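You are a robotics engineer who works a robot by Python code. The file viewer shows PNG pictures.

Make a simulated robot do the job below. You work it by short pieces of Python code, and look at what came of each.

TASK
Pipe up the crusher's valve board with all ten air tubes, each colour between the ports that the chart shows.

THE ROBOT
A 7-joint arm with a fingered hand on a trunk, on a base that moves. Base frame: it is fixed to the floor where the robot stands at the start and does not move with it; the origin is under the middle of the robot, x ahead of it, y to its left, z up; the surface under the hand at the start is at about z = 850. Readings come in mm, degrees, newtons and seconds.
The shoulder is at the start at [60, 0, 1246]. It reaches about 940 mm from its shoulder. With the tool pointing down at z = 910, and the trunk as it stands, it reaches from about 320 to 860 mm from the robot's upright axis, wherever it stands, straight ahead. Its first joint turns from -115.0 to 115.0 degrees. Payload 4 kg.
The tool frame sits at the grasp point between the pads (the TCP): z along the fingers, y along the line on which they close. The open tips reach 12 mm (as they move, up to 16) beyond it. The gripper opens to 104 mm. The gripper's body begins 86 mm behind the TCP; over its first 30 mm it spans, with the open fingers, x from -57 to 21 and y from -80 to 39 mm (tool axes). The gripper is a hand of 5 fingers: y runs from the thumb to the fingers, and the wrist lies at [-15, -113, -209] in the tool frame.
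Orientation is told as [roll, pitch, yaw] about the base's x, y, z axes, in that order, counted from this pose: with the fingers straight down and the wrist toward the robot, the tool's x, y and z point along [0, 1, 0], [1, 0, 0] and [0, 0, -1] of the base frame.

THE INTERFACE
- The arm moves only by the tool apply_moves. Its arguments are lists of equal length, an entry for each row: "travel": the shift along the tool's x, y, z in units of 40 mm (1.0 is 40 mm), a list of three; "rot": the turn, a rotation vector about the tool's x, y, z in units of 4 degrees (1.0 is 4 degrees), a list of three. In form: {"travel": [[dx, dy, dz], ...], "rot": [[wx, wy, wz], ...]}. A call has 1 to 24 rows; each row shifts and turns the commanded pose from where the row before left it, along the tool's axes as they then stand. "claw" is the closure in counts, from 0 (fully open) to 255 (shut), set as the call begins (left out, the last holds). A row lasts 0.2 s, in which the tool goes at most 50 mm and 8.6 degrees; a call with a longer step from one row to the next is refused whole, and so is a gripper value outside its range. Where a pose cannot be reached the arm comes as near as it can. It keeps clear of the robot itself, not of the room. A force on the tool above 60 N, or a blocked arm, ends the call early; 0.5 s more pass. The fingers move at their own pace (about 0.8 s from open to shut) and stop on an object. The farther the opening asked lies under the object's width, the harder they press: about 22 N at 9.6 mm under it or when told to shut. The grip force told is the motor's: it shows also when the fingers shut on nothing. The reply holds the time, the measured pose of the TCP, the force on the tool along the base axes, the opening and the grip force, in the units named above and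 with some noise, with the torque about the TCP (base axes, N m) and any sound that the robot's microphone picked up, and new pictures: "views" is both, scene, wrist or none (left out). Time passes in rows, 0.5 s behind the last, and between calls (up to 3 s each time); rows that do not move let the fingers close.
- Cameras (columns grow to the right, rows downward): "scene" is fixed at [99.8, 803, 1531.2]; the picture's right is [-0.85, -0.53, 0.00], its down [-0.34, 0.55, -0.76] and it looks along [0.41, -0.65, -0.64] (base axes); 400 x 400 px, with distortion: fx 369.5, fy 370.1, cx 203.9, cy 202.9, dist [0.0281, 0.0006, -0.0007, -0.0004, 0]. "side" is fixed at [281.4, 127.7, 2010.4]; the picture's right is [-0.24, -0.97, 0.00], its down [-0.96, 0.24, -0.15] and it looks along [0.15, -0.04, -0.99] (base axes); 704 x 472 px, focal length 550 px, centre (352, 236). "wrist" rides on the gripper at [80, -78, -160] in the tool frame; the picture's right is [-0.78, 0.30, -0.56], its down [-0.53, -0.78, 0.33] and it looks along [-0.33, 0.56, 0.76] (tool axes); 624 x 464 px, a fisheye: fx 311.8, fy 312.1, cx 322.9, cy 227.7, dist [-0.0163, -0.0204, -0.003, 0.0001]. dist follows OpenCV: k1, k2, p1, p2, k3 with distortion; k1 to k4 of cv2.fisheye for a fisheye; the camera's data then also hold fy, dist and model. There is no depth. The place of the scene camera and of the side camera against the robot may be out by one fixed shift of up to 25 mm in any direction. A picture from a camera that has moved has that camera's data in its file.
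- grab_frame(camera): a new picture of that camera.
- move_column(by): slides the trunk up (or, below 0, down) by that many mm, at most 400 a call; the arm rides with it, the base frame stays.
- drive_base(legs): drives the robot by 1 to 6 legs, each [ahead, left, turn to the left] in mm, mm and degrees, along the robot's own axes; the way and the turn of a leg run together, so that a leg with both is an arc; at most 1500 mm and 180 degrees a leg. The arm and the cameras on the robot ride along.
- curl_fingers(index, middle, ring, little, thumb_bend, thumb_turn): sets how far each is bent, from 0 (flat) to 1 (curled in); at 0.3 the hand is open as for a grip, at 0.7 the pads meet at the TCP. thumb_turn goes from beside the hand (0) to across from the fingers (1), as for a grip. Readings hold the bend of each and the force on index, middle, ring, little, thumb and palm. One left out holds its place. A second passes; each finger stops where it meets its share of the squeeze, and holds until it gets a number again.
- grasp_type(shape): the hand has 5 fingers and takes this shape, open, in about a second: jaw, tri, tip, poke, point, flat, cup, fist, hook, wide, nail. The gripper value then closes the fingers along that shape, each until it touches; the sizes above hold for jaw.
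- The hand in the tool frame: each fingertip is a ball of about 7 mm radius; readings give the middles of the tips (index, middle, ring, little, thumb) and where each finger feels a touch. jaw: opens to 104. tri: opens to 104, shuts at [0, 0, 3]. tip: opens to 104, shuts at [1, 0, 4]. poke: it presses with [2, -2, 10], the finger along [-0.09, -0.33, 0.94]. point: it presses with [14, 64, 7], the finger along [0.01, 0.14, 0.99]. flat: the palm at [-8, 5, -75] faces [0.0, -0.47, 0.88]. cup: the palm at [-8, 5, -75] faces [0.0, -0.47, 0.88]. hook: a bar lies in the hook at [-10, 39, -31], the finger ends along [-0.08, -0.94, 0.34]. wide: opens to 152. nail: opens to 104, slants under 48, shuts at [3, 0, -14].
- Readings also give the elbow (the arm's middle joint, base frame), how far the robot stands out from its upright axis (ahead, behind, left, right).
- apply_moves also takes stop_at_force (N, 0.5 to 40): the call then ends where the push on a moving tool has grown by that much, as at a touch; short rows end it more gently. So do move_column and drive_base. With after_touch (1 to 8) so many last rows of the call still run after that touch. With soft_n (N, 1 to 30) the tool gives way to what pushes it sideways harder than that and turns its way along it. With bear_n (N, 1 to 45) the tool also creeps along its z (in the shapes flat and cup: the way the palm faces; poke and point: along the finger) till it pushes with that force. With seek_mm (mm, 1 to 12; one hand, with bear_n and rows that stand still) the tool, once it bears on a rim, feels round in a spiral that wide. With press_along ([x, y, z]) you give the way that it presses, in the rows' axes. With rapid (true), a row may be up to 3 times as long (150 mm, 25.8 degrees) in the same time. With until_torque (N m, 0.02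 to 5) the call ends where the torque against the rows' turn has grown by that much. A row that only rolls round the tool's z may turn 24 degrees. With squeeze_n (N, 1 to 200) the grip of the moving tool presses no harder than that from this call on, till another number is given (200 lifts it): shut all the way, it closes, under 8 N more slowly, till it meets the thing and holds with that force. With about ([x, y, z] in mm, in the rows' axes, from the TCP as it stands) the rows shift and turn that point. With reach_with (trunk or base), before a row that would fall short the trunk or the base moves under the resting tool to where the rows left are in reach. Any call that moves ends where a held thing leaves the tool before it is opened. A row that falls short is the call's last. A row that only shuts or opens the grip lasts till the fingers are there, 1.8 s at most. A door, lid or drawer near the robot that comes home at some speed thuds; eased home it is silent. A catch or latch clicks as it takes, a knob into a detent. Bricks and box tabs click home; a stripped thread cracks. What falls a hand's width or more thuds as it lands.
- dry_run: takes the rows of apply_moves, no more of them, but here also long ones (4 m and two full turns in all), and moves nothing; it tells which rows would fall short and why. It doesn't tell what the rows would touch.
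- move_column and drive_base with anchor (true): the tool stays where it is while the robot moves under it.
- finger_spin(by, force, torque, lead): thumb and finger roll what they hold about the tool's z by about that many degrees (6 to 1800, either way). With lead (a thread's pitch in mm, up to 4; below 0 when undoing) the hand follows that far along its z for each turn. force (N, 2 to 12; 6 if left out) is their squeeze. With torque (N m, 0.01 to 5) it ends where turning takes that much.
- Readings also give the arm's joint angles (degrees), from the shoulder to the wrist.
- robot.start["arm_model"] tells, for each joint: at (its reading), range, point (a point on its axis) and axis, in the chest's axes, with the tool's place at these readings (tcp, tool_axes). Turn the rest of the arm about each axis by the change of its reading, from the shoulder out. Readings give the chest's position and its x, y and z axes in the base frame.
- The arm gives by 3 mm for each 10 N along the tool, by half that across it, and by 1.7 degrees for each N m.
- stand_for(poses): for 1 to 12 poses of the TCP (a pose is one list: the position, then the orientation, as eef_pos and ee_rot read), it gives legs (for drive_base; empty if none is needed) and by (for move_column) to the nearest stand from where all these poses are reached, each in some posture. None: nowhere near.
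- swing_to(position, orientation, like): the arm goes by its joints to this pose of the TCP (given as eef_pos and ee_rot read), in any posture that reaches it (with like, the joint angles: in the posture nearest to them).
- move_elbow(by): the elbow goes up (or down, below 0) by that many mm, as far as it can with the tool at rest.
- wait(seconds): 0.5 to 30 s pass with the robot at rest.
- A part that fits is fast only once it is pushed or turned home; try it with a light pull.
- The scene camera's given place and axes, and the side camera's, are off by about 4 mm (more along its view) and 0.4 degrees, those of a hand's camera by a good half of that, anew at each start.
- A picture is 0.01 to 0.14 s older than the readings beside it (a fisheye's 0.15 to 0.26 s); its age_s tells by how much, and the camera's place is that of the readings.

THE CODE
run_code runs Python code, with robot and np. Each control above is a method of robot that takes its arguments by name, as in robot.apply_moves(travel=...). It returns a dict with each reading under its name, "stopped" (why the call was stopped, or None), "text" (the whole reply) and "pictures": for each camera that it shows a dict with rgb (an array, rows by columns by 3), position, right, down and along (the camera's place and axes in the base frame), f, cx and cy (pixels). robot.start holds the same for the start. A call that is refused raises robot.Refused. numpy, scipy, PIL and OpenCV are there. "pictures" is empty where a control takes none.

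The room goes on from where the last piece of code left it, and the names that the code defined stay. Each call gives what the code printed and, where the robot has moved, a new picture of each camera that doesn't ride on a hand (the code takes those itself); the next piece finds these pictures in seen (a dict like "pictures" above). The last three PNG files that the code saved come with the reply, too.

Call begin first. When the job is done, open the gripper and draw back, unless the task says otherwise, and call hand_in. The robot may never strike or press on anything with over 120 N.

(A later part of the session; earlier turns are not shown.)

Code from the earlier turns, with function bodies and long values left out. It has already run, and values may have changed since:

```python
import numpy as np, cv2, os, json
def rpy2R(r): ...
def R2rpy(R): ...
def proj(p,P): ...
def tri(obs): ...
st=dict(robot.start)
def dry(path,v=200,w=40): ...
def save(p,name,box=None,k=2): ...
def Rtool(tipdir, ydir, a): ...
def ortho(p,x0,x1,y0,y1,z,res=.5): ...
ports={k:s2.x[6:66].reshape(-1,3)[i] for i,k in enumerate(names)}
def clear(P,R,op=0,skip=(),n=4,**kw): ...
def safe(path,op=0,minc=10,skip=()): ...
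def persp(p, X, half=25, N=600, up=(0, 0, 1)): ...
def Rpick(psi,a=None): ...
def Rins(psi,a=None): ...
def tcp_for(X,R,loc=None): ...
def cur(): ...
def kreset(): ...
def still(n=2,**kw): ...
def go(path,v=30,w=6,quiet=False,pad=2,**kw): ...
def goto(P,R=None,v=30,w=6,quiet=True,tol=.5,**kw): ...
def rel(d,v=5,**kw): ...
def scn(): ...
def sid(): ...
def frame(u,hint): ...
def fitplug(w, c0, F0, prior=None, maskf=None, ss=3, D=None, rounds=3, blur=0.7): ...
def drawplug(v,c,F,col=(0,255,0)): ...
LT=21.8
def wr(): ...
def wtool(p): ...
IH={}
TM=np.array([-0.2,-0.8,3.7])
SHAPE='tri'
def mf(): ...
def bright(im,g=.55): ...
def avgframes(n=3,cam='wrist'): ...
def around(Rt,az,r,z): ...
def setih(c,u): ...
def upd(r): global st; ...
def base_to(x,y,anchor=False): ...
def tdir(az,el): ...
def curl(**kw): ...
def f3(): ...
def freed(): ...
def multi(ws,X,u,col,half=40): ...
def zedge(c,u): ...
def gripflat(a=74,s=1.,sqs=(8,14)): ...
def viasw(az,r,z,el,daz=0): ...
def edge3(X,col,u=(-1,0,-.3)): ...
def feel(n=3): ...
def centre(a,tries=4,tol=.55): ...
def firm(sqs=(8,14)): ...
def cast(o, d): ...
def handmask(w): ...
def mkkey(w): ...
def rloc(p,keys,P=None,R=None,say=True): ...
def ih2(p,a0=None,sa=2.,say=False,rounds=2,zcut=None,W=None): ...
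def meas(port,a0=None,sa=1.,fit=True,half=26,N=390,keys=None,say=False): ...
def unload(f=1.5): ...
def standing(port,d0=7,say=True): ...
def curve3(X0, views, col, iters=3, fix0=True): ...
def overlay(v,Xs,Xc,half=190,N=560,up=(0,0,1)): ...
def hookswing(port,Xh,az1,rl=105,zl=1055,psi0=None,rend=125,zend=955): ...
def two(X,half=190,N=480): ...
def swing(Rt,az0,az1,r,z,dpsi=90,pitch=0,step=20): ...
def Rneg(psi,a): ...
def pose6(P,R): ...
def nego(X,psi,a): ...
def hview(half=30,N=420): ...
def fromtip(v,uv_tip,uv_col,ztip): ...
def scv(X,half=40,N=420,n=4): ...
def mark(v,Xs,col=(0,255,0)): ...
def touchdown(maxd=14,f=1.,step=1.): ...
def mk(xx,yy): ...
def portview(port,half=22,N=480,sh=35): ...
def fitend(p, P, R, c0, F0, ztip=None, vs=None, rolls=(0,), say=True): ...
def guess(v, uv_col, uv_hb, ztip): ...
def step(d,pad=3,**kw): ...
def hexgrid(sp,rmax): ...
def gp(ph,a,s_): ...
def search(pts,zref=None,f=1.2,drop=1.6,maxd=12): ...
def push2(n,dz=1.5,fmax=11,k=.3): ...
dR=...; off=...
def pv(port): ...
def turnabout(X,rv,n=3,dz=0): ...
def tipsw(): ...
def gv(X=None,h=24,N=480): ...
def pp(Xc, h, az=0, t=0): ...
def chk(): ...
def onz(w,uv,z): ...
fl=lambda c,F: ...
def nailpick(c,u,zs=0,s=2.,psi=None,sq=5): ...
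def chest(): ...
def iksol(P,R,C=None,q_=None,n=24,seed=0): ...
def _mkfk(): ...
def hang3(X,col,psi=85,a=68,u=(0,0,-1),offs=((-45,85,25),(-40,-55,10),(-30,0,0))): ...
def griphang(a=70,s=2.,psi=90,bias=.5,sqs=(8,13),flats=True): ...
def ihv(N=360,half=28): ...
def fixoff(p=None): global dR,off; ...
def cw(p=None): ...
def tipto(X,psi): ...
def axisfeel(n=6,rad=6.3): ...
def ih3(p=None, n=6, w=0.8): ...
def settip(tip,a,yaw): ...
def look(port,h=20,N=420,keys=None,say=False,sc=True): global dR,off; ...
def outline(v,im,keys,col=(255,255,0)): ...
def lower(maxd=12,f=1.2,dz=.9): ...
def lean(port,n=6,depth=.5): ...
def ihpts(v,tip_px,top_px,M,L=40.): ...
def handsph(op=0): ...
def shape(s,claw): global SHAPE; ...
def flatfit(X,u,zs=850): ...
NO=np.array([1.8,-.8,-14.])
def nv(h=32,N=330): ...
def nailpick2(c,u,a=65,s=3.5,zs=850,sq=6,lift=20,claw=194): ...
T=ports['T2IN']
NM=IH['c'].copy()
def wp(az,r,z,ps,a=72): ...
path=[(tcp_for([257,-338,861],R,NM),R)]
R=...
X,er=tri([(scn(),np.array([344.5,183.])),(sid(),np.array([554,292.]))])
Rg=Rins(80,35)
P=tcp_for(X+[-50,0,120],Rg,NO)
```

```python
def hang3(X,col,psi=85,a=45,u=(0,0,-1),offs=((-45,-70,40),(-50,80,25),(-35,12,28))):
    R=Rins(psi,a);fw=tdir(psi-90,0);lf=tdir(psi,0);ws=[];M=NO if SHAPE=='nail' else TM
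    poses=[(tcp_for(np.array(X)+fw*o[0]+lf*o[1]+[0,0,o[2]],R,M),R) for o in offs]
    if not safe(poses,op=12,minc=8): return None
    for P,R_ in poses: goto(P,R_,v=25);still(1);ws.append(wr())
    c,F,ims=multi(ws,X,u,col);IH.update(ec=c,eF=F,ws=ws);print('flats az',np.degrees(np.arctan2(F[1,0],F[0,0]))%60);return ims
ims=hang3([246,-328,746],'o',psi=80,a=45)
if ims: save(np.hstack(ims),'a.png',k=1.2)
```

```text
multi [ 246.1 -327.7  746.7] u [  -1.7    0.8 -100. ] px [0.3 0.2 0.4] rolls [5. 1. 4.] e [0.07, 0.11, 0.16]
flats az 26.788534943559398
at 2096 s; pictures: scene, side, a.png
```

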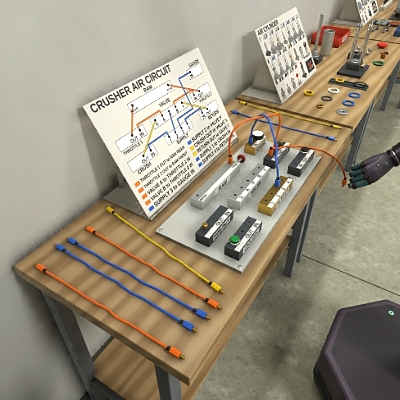

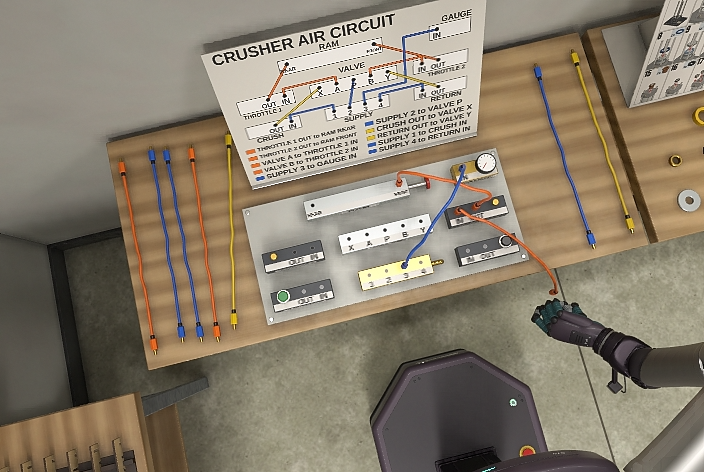

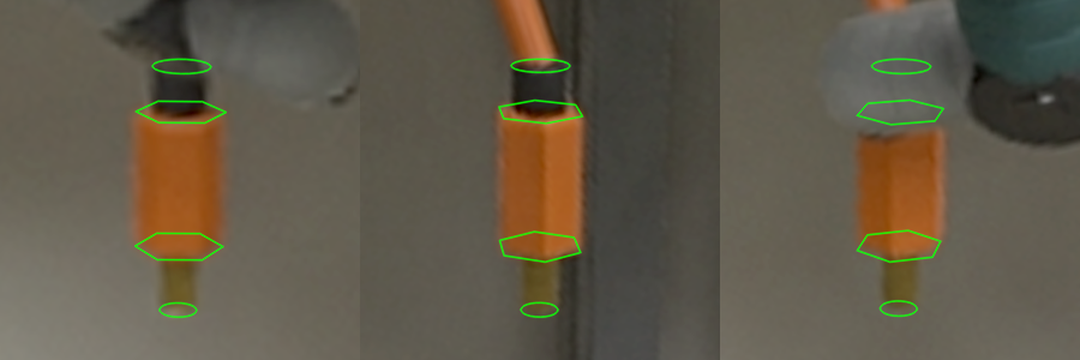

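```python
shape('tip',205);f3()
def pinchhang(a=40,s=4.5,psi=90,sqs=(7,12),M=None):
    c,F=IH['ec'],IH['eF'];u=F[:,2];y0=tdir(psi,0);M=np.array([.8,-1.,3.3]) if M is None else M
    ys=[F[:,0]*np.cos(t)+F[:,1]*np.sin(t) for t in np.radians(np.arange(0,360,60))];y=max(ys,key=lambda v:v@y0)
    R=Rtool(u,y,a);P=tcp_for(c-u*s,R,M);print(clear(P,R,op=8,n=2),R2rpy(R));n=np.cross(u,y);n*=np.sign(n@R[:,2])
    path=[(P-n*35+[0,0,3],R),(P-n*12,R)]
    if not safe(path+[(P,R)],op=8,minc=1): return None
    go(path,quiet=True,v=15);goto(P,R,v=3,tol=.4);still(2)
    uu=R.T@u;IH['F']=frame(uu,[0,1,0]);setih(M+uu*s,uu);IH['held']=True;ims=[ihp(M)]
    still(8,claw=255,squeeze_n=3);O,Ff=feel();print('feel',O[[0,2]].round(1).tolist(),Ff)
    if Ff[0]>1:
        for q in sqs: still(4,claw=255,squeeze_n=q)
    O,Ff=feel();print('feel',O[[0,2]].round(1).tolist(),Ff);f3();ims.append(ihp());return ims
def tipmask(wt):
    T=[np.array(st['fingertips'][j],float) for j in (0,4)];S=[]
    if SHAPE=='nail': S=[T[0]+[0,k,0] for k in range(0,24,3)]+[T[1]+[0,-k,0] for k in range(0,24,3)]
    else: S=[T[0]+np.array([.05,.62,-.78])*k for k in range(0,24,3)]+[T[1]+np.array([.03,-.45,-.89])*k for k in range(0,45,3)]
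    S=np.array(S);q=proj(wt,S);r=np.r_[np.full(8,7.6),np.full(len(S)-8,8.6)]*312/np.linalg.norm(S-wt['position'],axis=1)
    return lambda xx,yy:(np.hypot(xx[...,None]-q[:,0],yy[...,None]-q[:,1])<r).any(-1)
def ihp(M=None,sa=4.,p=None,n0=0.,N=360):
    # plug in a two-finger pinch: its axis runs through the pinch point
    p=p or avgframes(2);wt=wtool(p);a0=IH['a']
    if M is None: M=(np.array(st['fingertips'][0])+st['fingertips'][4])/2
    def pr(c,F):
        u=F[:,2];n=np.cross([0,1,0],u);n/=np.linalg.norm(n);return np.array([((c-M)@n-n0)/.4,(np.degrees(np.arctan2(u[0],u[2]))-a0)/sa*2])
    c,F,e=fitplug(wt,IH['c'],IH['F'],prior=pr,maskf=tipmask(wt),rounds=3)
    u=F[:,2];IH.update(c=c,F=F,e=e,p=p,u=u,tip=c+u*LT,a=np.degrees(np.arctan2(u[0],u[2])),yaw=np.degrees(np.arcsin(u[1])),s=(c-M)@u);return ihv(N)
ims=pinchhang(40,4.5,85)
if ims: save(np.hstack(ims+[bright(scv(IH['ec'],45,360)['rgb'],.8)]),'a.png',k=1.2)
```

```text
bend [0.62, 0.93, 0.63] ff [0.1, 0.0, 0.0] tips [[0.2, 16.9, 4.5], [-9.3, -4.3, -46.8], [-0.1, -19.1, 2.9]] [] F [-0.5, -0.9, -0.6]
[(39.5, 'curl', 'table'), (56.1, 'mid', 'table')] [-39.   -0.4  86.8]
a 38.8 yaw 0.3 s 4.6 c [ 3.4 -0.3  7.1] tip [17.  -0.2 24.1] e 0.15
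feel [[-1.4, -3.7, 0.3], [-0.8, 6.9, 0.5]] [3.5 0.1 3.5]
feel [[-0.8, -3.7, -0.2], [0.1, 5.4, 0.2]] [5.6 0.1 5.8]
bend [0.64, 1.0, 0.68] ff [5.6, 0.0, 5.8] tips [[1.6, 11.7, 4.7], [-8.1, -3.2, -57.2], [-0.6, -10.1, 3.0]] ['touch: [[-0.6, 8.6, 4.7], -, -, -, [0.0, -5.0, 3.5]]'] F [0.1, 0.3, -0.3]
a 34.1 yaw -2.7 s 4.3 c [2.4 0.3 7.8] tip [14.6 -0.7 25.8] e 0.23
at 2107 s; pictures: scene, side, a.png
```

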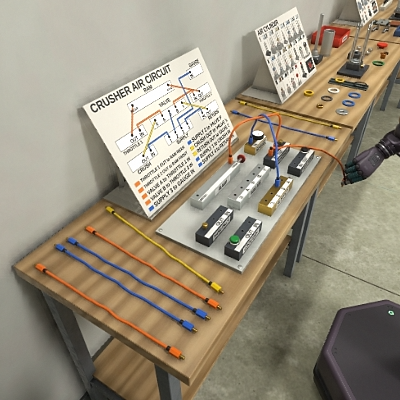

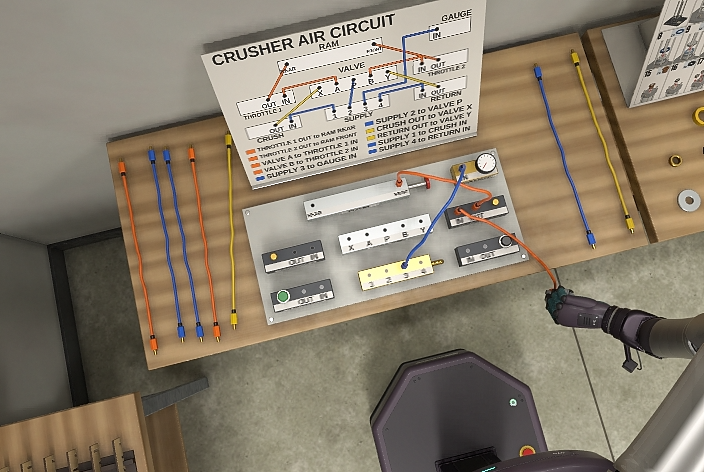

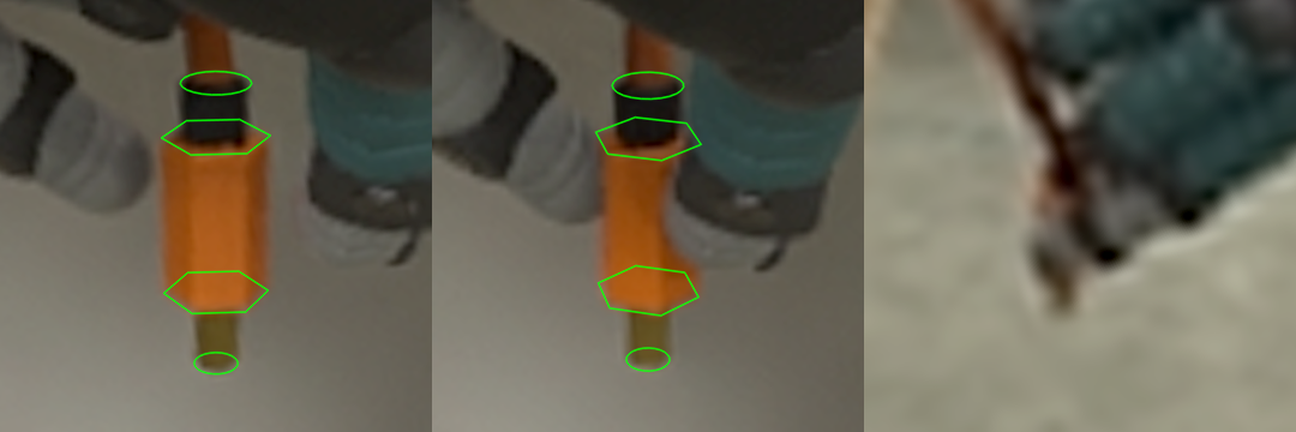

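```python
setih(IH['c'],[np.sin(np.radians(36)),-.03,np.cos(np.radians(36))]);G=ports['B']
path=[pp([232,-322,800],177),pp([235,-312,900],175),pp([290,-250,1000],160),pp([350,-140,1075],130),pp([420,-30,1090],95),pp([452,0,1075],82),pp([456,-5,985],80)]
if safe(path,op=2,minc=8):
    go(path[:4],v=12,w=4,quiet=True);chk()
    if not st['stopped']: go(path[4:],v=10,w=4,quiet=True);chk()
still(2);w=fixoff();im=ihp();save(np.hstack([cv2.resize(im,(480,480)),two([440,-70,960],170)]),'a.png',k=1);save(bright(w['rgb'],.7),'b.png',k=1.2)
```

```text
ff [5.7, 0.1, 5.6] tips [[1.8, 11.9, 5.0], [-8.1, -3.2, -57.2], [-0.2, -10.2, 3.6]] F [-0.1 -0.2 -0.2] q [3.0, 18.0, -3.0, 135.0, -18.0, -26.0, -37.0]
ff [5.4, 0.0, 5.3] tips [[1.8, 11.9, 5.0], [-8.1, -3.2, -57.2], [0.0, -10.2, 3.2]] F [-0.1  0.2 -0.5] q [-45.0, 57.0, -25.0, 90.0, 127.0, -38.0, -106.0]
locate [0.3 0.6 0.6] [-0.13, 0.02, -0.15] {'REAR': 0.1, 'X': 0.2, 'A': 0.3, 'P': 0.1, 'B': 0.1, 'Y': 0.1, 'S1': 0.2, 'S2': 0.1, 'S4': 0.2, 'RIN': 0.3}
a 37.3 yaw -5.1 s 4.1 c [2.1 0.2 8.2] tip [15.3 -1.8 25.5] e 0.36
at 2124 s; pictures: scene, side, a.png, b.png
```

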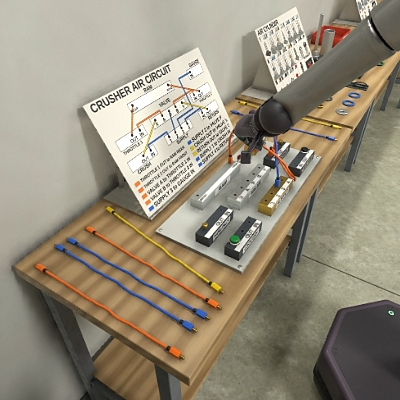

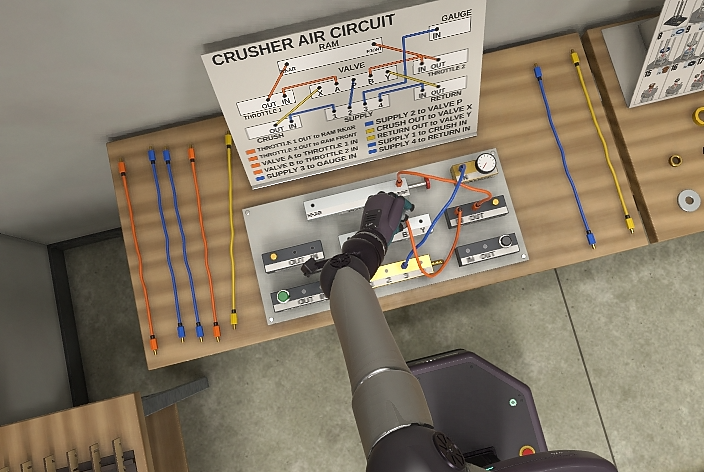

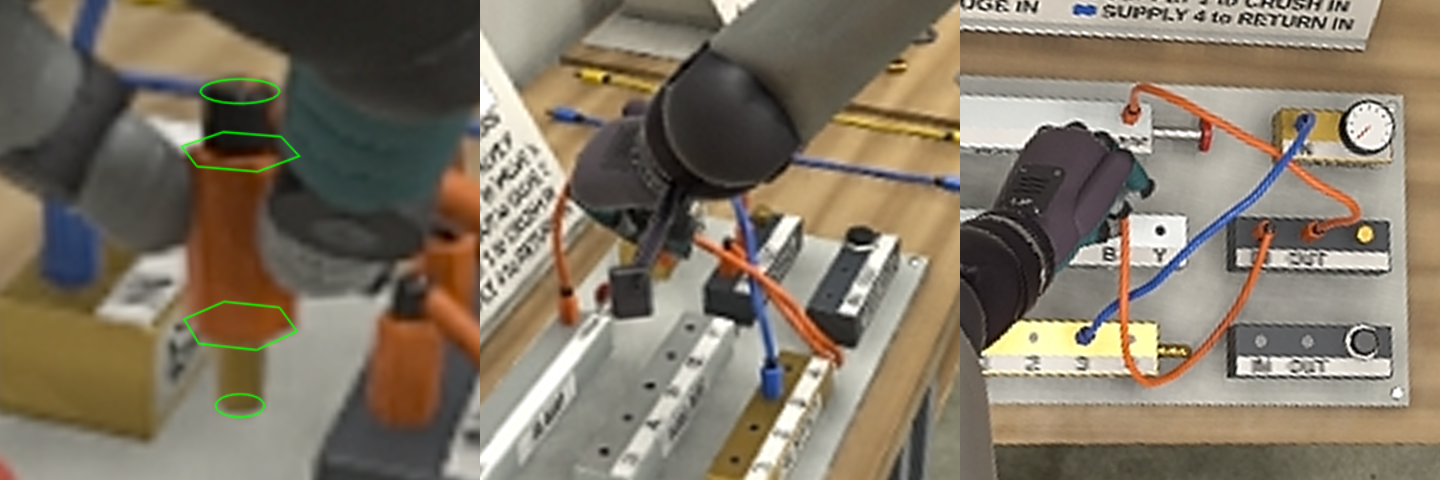

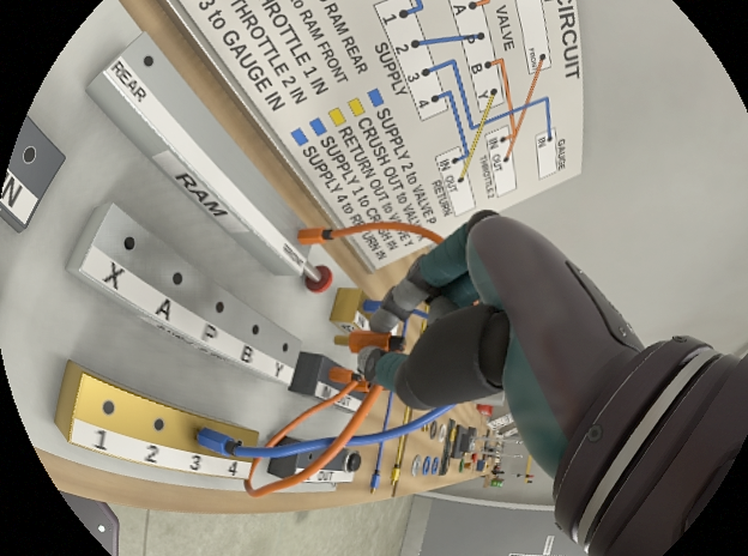

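```python
def look2(port,h=20,N=420,fit=True,sa=3.):
    # high camera: locate by the port holes, refit the plug in the pinch, report the error of the tip
    X=ports[port];p=avgframes(3);w=fixoff(p)
    if fit: ihp(p=p,sa=sa)
    P,R=cur()[0]+off,dR@cur()[1];tip=P+R@IH['tip'];u=R@IH['u'];IH.update(err=tip-X,uw=u);print('tip-port',tip-X,'tilt',np.degrees(u[:2]),'F',mf())
    v=persp(w,X+[0,0,h*.6+max(0,tip[2]-X[2]-6)],h,N);IH['v']=dict(v);im=drawplug(v,P+R@IH['c'],R@IH['F']);v['rgb']=im
    return bright(np.hstack([mark(v,[X],(255,255,0)),IH['v']['rgb']]),.7)
path=[tipto(G+[0,0,30],-10),tipto(G+[0,0,12],-10)]
if safe(path,op=2,minc=4): go(path,v=6,w=3,quiet=True,stop_at_force=3);still(2);chk()
save(look2('B',26,480),'a.png',k=1.2)
```

```text
ff [5.5, 0.0, 5.6] tips [[1.8, 11.9, 5.0], [-8.1, -3.2, -57.2], [0.0, -10.2, 3.2]] F [0.3 0.3 0.1] q [-48.0, 67.0, -28.0, 88.0, 123.0, -34.0, -94.0]
locate [ 0.7 -0.  -0.3] [0.04, 0.22, -0.13] {'X': 0.0, 'A': 0.1, 'P': 0.2, 'B': 0.1, 'S1': 0.1, 'S2': 0.1, 'S4': 1.1, 'ROUT': 1.7}
a 35.5 yaw -3.7 s 3.4 c [ 2.  -0.3  7.5] tip [14.6 -1.8 25.2] e 0.34
tip-port [ 0.1 -0.9 12. ] tilt [ 0.8 -1.8] F [0.3 0.3 0.1]
at 2128 s; pictures: scene, side, a.png
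```

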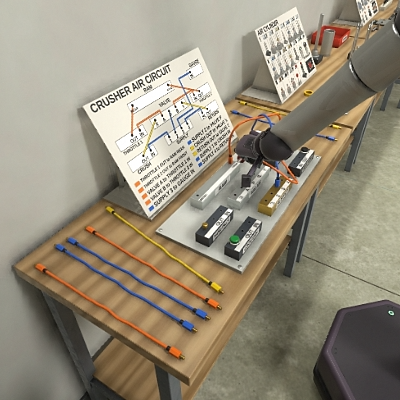

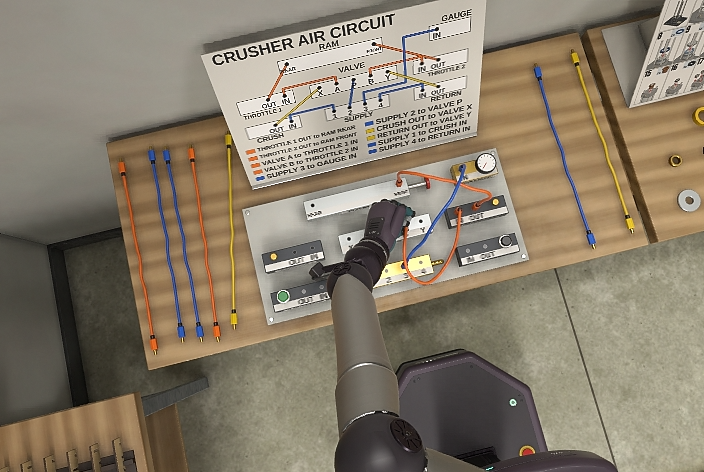

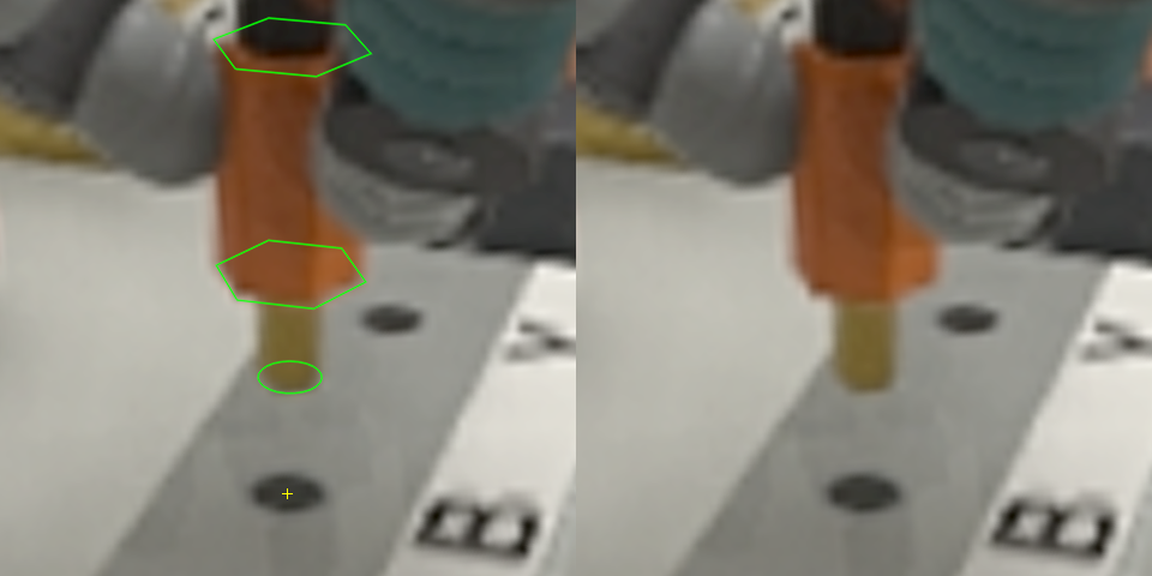

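```python
step([-.1,.9,-9],pad=2);im0=look2('B',20,400,fit=False)[:,400:];lower(9,2.,1.);chk();im1=look2('B',20,400,fit=False)[:,400:];save(np.hstack([im0,im1]),'a.png',k=1.3)
```

```text
locate [ 1.  -0.5  0.6] [0.02, 0.09, 0.05] {'X': 0.3, 'A': 0.1, 'P': 0.3, 'S1': 0.1, 'S2': 0.2, 'S4': 1.4, 'RIN': 0.7, 'ROUT': 1.5}
tip-port [ 0.4 -0.5  3.9] tilt [ 1.  -1.8] F [-0.   0.4  0.2]
lowered 9.0 [-0.4, -0.1, -0.1, -0.3, -0.2, -0.1, -0.4, -0.5, -0.1] [-0.1  0.1  0.1]
ff [0.1, 0.0, 0.0] tips [[3.4, 4.7, 5.0], [-8.2, -2.3, -59.0], [-2.7, -2.9, 3.4]] F [-0.1  0.1  0.1] q [-48.0, 70.0, -29.0, 87.0, 124.0, -33.0, -93.0]
locate [ 0.1 -0.4  0.2] [0.02, 0.36, -0.24] {'X': 0.2, 'A': 0.3, 'P': 0.4, 'S1': 0.2, 'S2': 0.1, 'S4': 1.4, 'RIN': 0.4, 'ROUT': 0.1}
tip-port [-0.6 -0.4 -5.5] tilt [ 0.7 -1.8] F [-0.1  0.1  0.1]
at 2138 s; pictures: scene, side, a.png
```

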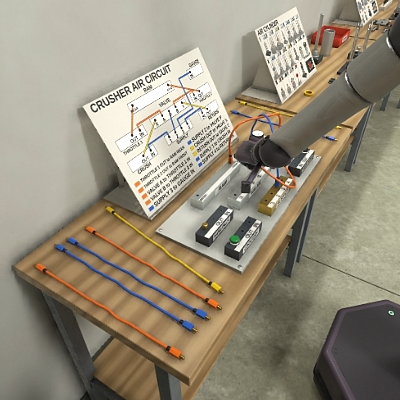

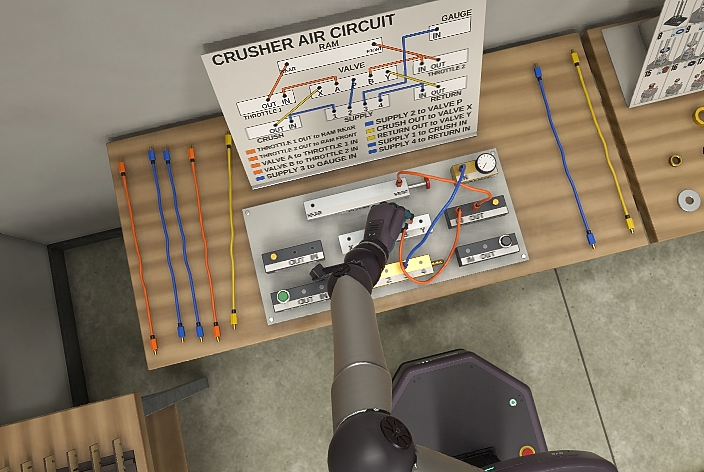

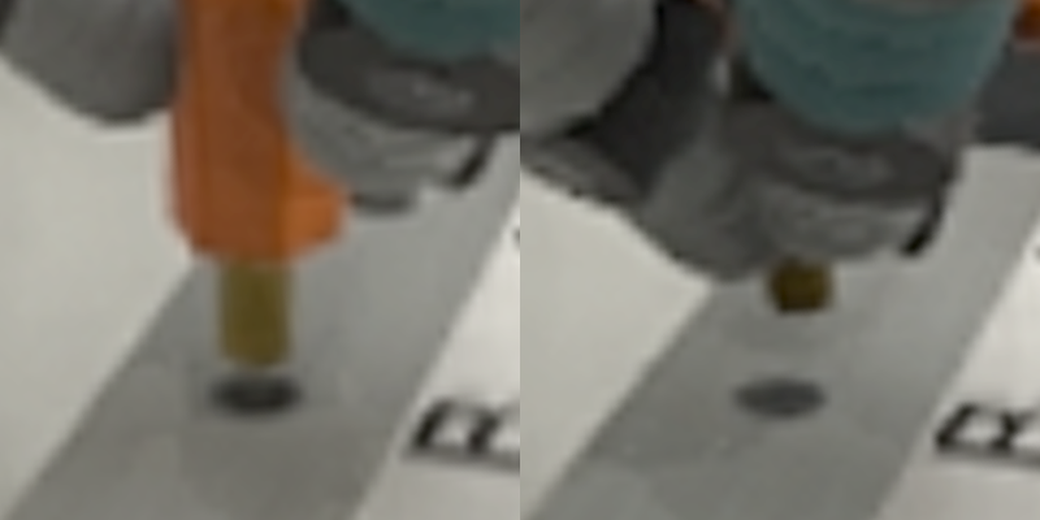

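```python
IH['held']=False;w=cw(avgframes(2));save(np.hstack([bright(persp(w,G+[0,0,18],45,600)['rgb'],.6),bright(persp(sid(),G+[0,0,15],70,600,up=(1,0,0))['rgb'],.8)]),'a.png',k=1);print(st['text'][-400:]);print((tipsw()+off-G).round(1))
```

```text
t angles: [-48.5, 70.0, -29.4, 86.9, 124.4, -32.8, -93.0]
elbow: [137.9, 146.0, 1362.8]
joints allow a turn about the tool's z of: [100.0, -60.0]
trunk travel left (down, up): [-821.0, 169.0]
robot x, y, heading: [-141.2, -99.6, -0.5]
stands out: [641.0, 276.0, 320.0, 276.0]
chest position: [-137.9, -98.5, 1242.1]
chest axes: [[1.0, -0.0043, -0.0016], [0.0043, 1.0, -0.0018], [0.0017, 0.0018, 1.0]]
[[ 4.5  2.  17.9]
 [-2.3 33.1 75. ]
 [-4.1 -0.4 22.1]]
at 2138 s; pictures: a.png
```

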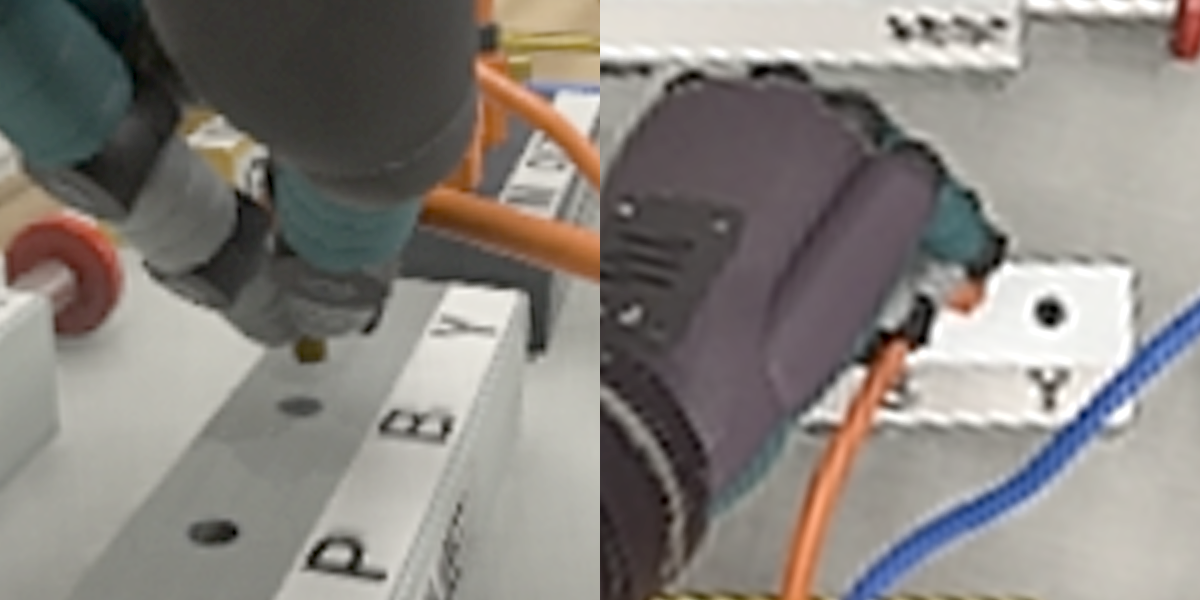

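```python
def bview(N=400,h=22): 
    w=cw(avgframes(2));return bright(mark(persp(w,G+[0,0,9],h,N),[G],(255,255,0)),.6)
ims=[]
step([0,0,1.5],pad=1);rel([-2,7,0],v=2,quiet=True);still(4);ims.append(bview());rel([-1,5,0],v=2,quiet=True);still(4);ims.append(bview())
ims.append(bright(mark(persp(sid(),G+[0,0,15],35,400,up=(1,0,0)),[G,G+[0,0,22],ports['Y']]),.8))
save(np.hstack(ims),'a.png',k=1.1)
```

```text
at 2143 s; pictures: scene, side, a.png
```

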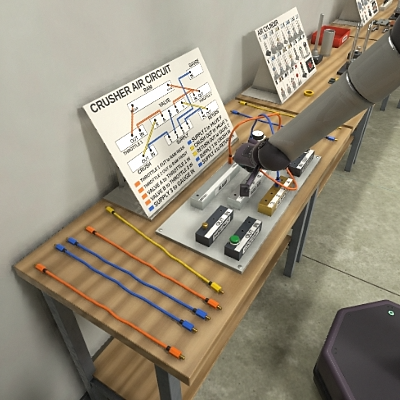

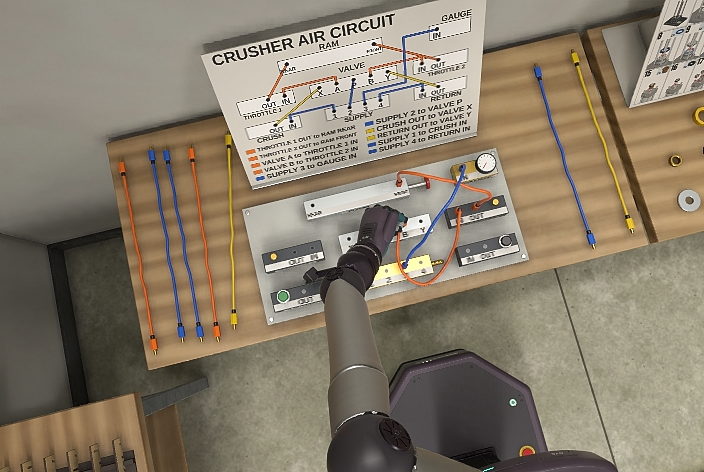

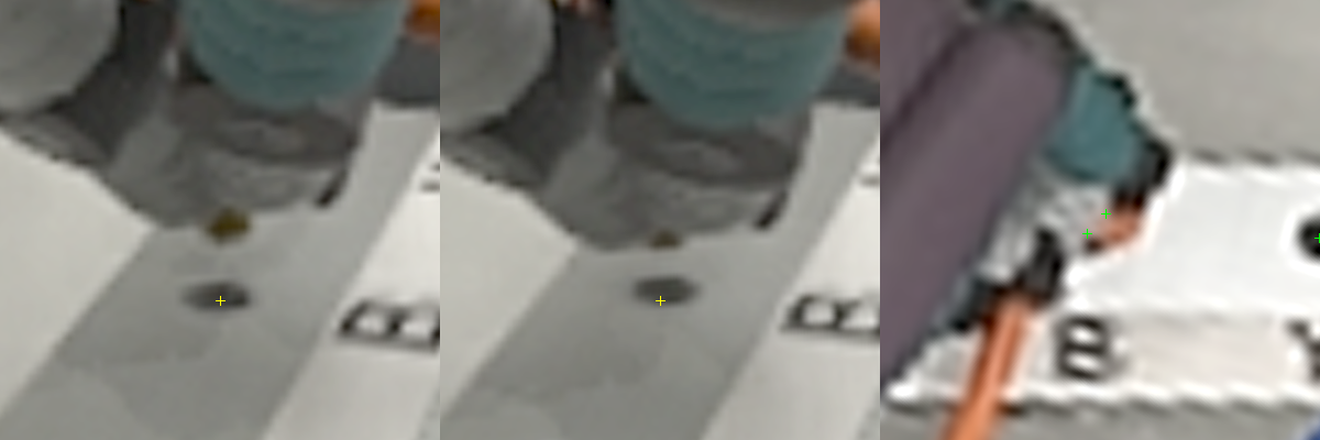

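```python
print(st['bend']);curl(index=.58);still(2);ims=[bview()];f3()
step([0,0,-3]);ims.append(bview());step([0,0,-3]);ims.append(bview())
save(np.hstack(ims),'a.png',k=1.1)
```

```text
[0.68, 1.0, 1.0, 1.0, 0.7, 1.0]
bend [0.47, 1.0, 0.71] ff [0.0, 0.0, 0.2] tips [[7.0, 32.7, 8.1], [-8.8, -0.9, -60.0], [1.6, 10.8, -3.6]] [] F [-0.4, -0.2, -0.9]
at 2149 s; pictures: scene, side, a.png
```

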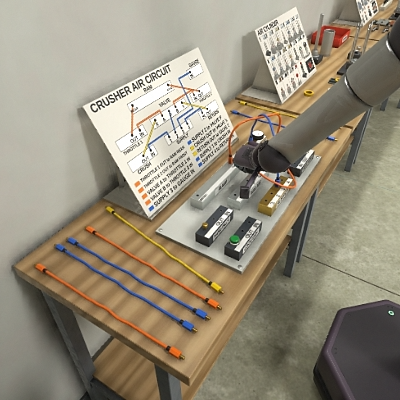

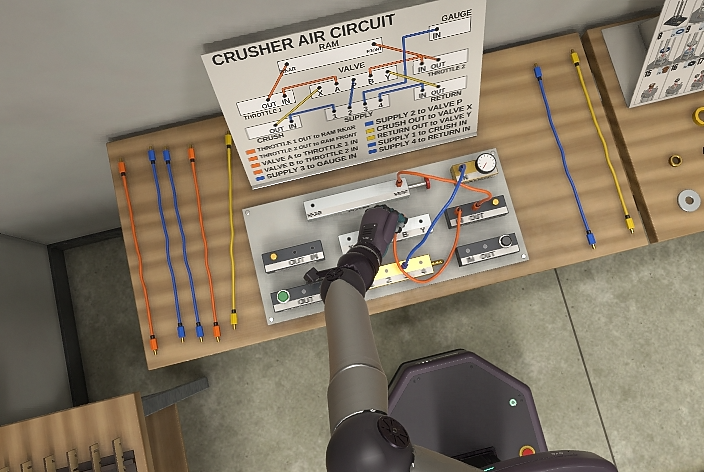

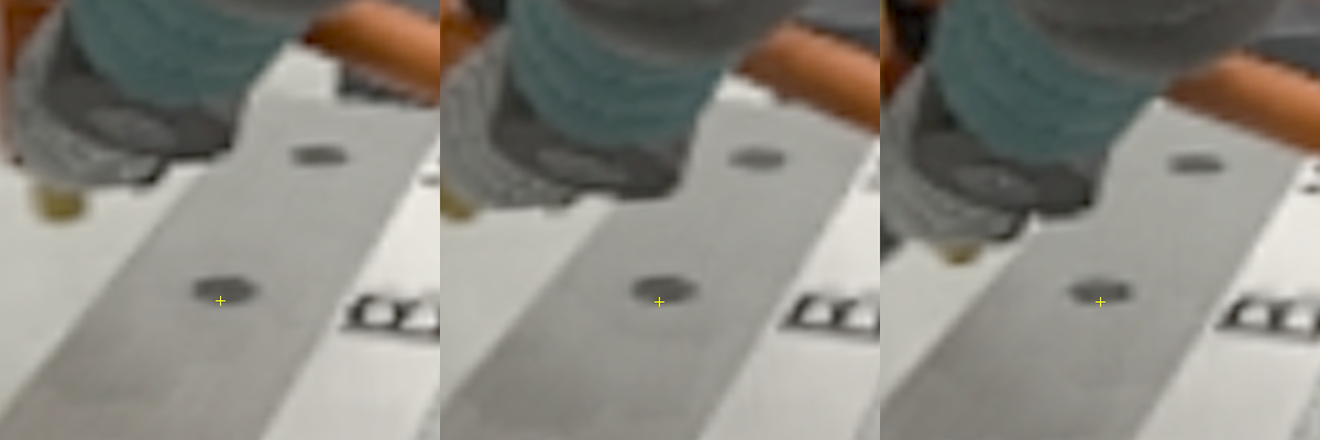

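```python
step([0,0,7]);upd(robot.wait(seconds=2));w=fixoff();f3()
save(np.hstack([bright(persp(w,G+[10,0,25],45,560)['rgb'],.6),bright(mark(persp(sid(),G+[0,0,15],50,560,up=(1,0,0)),[G,G+[0,0,22]]),.8)]),'a.png',k=1);print((tipsw()+off-G).round(1))
```

```text
locate [-0.7 -0.6 -1.1] [-0.09, 0.22, -0.12] {'X': 0.4, 'A': 0.4, 'P': 0.2, 'B': 0.0, 'S1': 0.1, 'S2': 0.1, 'S4': 0.5, 'RIN': 0.3, 'ROUT': 1.6}
bend [0.57, 1.0, 0.7] ff [0.0, 0.0, 0.0] tips [[6.1, 24.6, 4.3], [-9.1, -2.8, -59.3], [3.5, 13.1, -3.3]] [] F [0.1, 0.5, 0.1]
[[20.5 12.8 19.2]
 [-6.9 44.3 76.5]
 [ 9.  17.4 25.8]]
at 2152 s; pictures: scene, side, a.png
```

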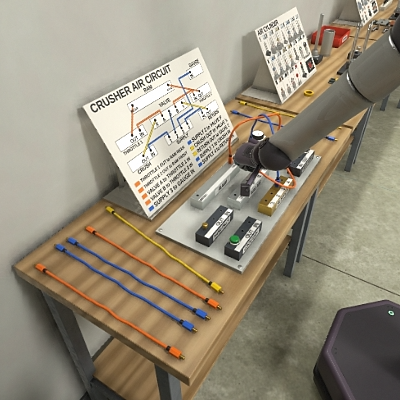

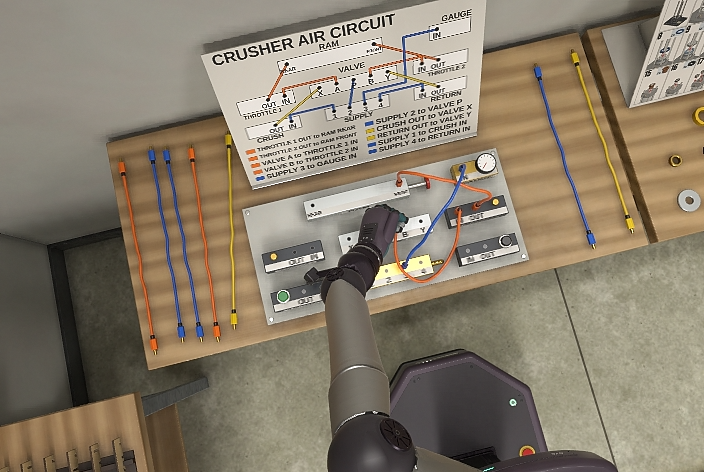

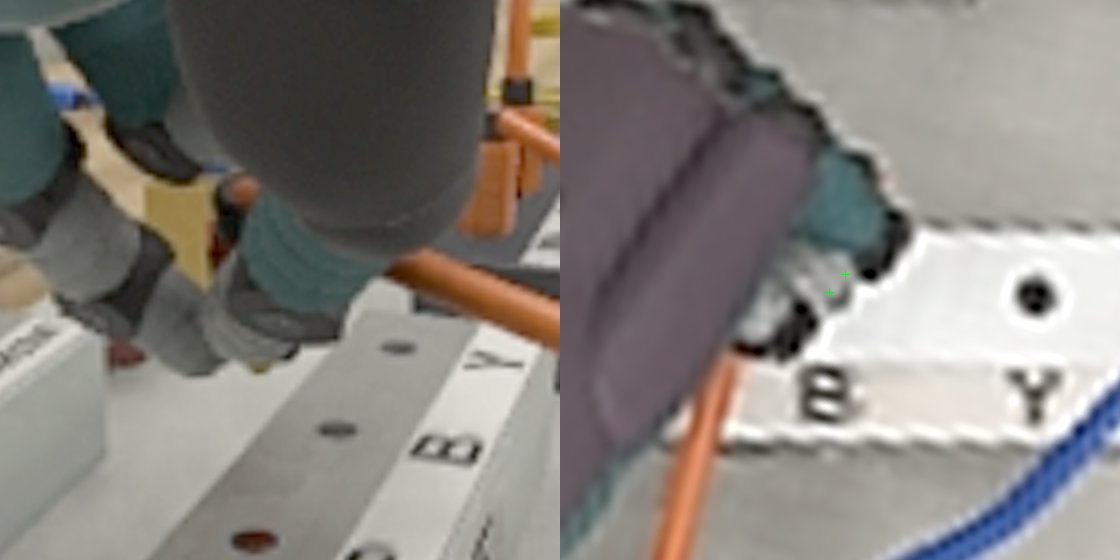

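```python
ims=[]
for d in ([-4,15,3],[-4,20,8],[0,25,20]):
    rel(d,v=3,quiet=True,stop_at_force=3);still(3);w=cw();ims.append(bright(persp(w,G+[5,20,18],55,400)['rgb'],.6))
save(np.hstack(ims),'a.png',k=1.1);save(two([440,-20,920],110),'b.png',k=1)
```

```text
at 2161 s; pictures: scene, side, a.png, b.png
```

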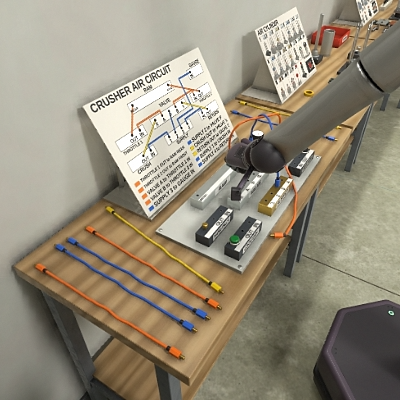

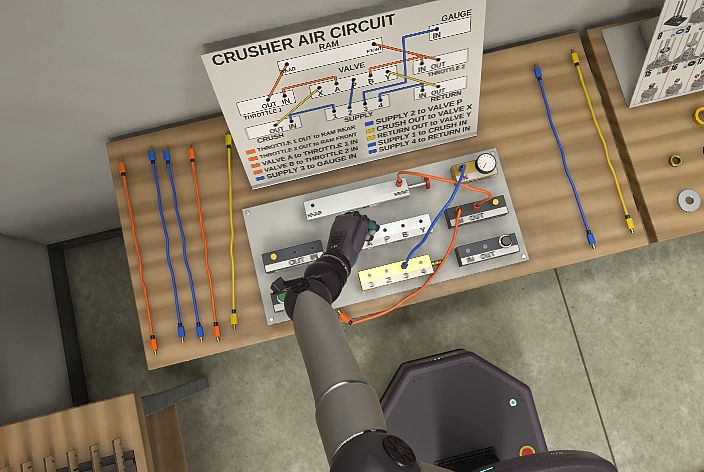

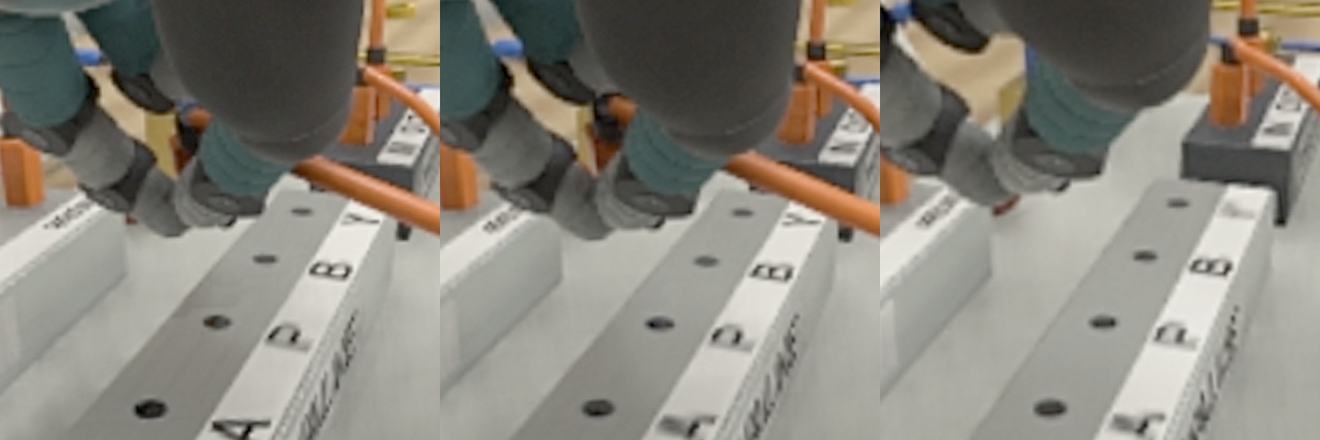

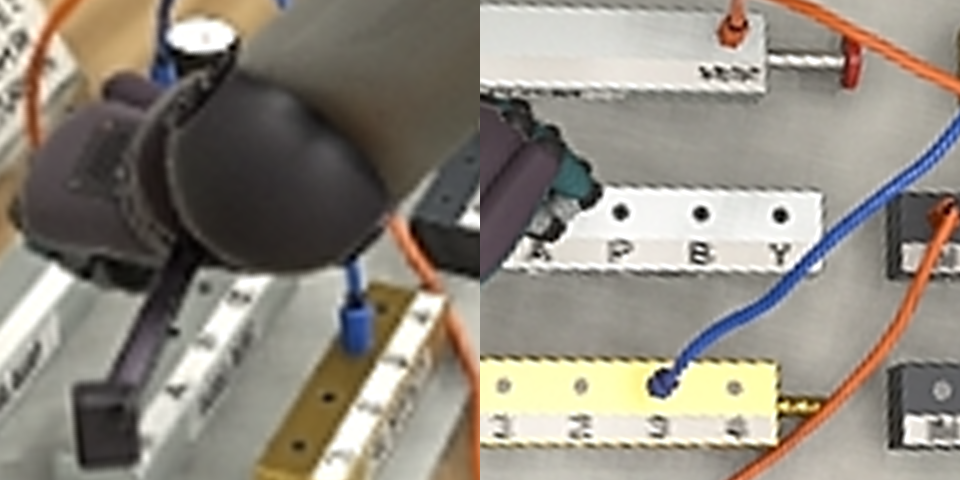

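```python
rel([-10,15,60],v=15,quiet=True,stop_at_force=4);upd(robot.grasp_type(shape='wide'));shape('nail',190)
X,er=tri([(scn(),np.array([278.,235.])),(sid(),np.array([345,317.]))]);print(X,er)
R=rpy2R([0,0,-30]);path=[(np.array([400,110,1010.]),rpy2R([-15,0,-20])),(np.array([X[0]-5,X[1]-25,925.]),R)]
if safe(path,op=12): go(path,quiet=True);still(2)
w=wr();save(np.hstack([bright(ortho(w,260,400,60,200,860,.25),.8),bright(persp(w,X,45,560)['rgb'],.8)]),'a.png',k=1);print(st['joint angles'])
```

```text
[304.3 144.  854.9] [0.09210585893912233, 0.09216874977882687]
[-71.4, 56.2, -32.1, 111.9, 136.5, -15.4, -55.0]
at 2172 s; pictures: scene, side, a.png
```

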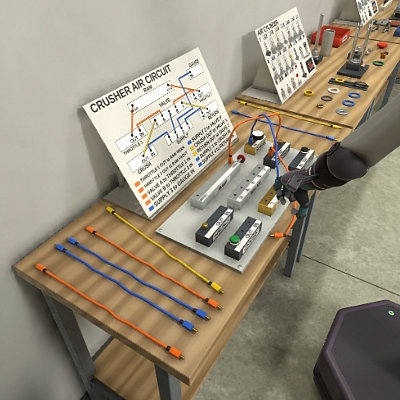

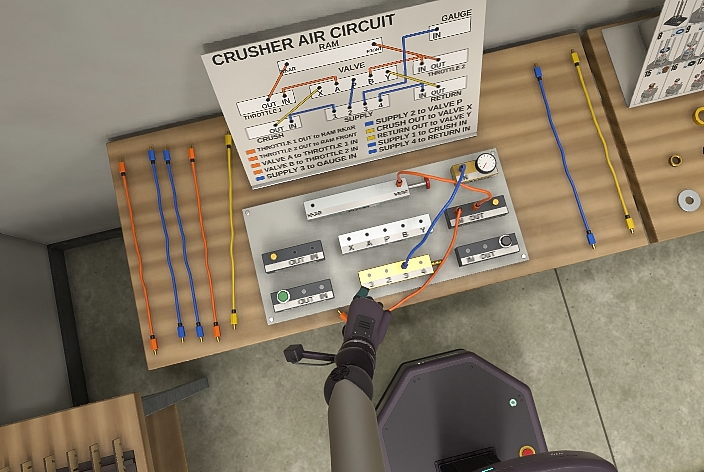

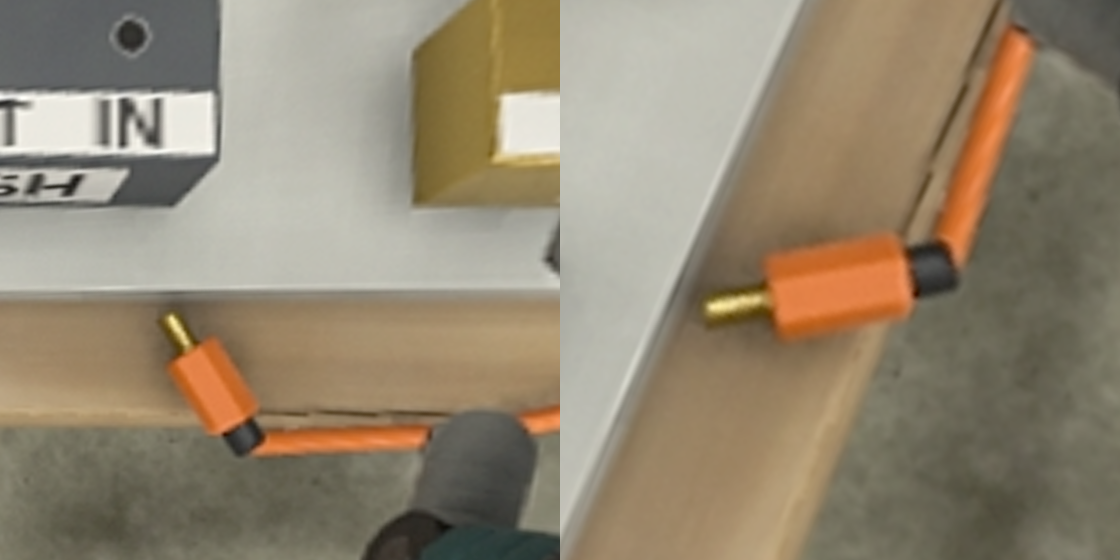

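```python
def nailpick3(c,az,s=3.5,zs=850,sq=5,lift=20,claw=196,dpsi=0,bear=3):
    u=tdir(az,0);R=rpy2R([0,0,az-90+dpsi]);X=np.array([c[0],c[1],zs])-u*s-R[:,0]*1.4
    path=[(tcp_for(X+[0,0,35],R,NO),R),(tcp_for(X+[0,0,16],R,NO),R)];print(clear(tcp_for(X+[0,0,7],R,NO),R,op=11,n=5))
    if not safe(path,op=12,minc=-3): return None
    go(path[:1],v=12,quiet=True,claw=claw);goto(*path[1],v=5,tol=.4);im=[nv()]
    n=12;r=upd(robot.apply_moves(travel=[[0,0,1/40]]*n,rot=[[0,0,0]]*n,stop_at_force=3));kreset();z=(cur()[0]+R@NO)[2]-zs;print('tips z %.1f'%z,st['finger forces'])
    if z>9: rel([0,0,10],quiet=True);return im+[nv()]
    still(3,bear_n=bear);still(8,claw=255,squeeze_n=sq,bear_n=bear);f3();print('z %.1f'%((cur()[0]+R@NO)[2]-zs));im.append(nv())
    rel([0,0,lift],v=7,quiet=True);O,Ff=feel();print('feel',O[[0,2]].round(1).tolist(),Ff);im.append(nv());IH['held']=True
    uu=np.array([1.,0,0]);M=(np.array(st['fingertips'][0])+st['fingertips'][4])/2;IH['F']=frame(uu,[0,1,0]);setih(M+uu*s,uu)
    return im
R=rpy2R([0,0,-70]);path=[(tcp_for([295,140,895],R,NO),R)]
if safe(path,op=12): goto(*path[0]);still(1)
c,F,im=flatfit([304,146],tdir(30,0));az=np.degrees(np.arctan2(F[1,2],F[0,2]))
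ims=nailpick3(c,az,dpsi=-11) if abs(az-30)<12 else []
save(np.hstack([cv2.resize(im,(330,330))]+(ims or [])),'a.png',k=1)
```

```text
flat [304.4 146.1 855.7] az 32.9 e 0.32
[(0.0, 'index', 'table'), (1.2, 'index', 'plate'), (2.1, 'thumb', 'table'), (12.4, 'index', 'supply'), (16.0, 'mid', 'table')]
tips z 6.2 [1.7, 0.0, 0.0, 0.0, 0.0, 0.0]
bend [0.74, 0.99, 0.5] ff [5.7, 0.0, 5.0] tips [[2.7, 10.7, -14.1], [-9.1, -3.0, -57.3], [2.3, -14.0, -14.5]] ['touch: [[2.2, 8.1, -11.5], -, -, -, [3.0, -8.2, -13.1]]'] F [-1.0, -0.3, 3.3]
z 6.2
feel [[-2.2, -4.9, 2.1], [1.5, 5.8, 2.5]] [4.1 0.  4.1]
at 2185 s; pictures: scene, side, a.png
```

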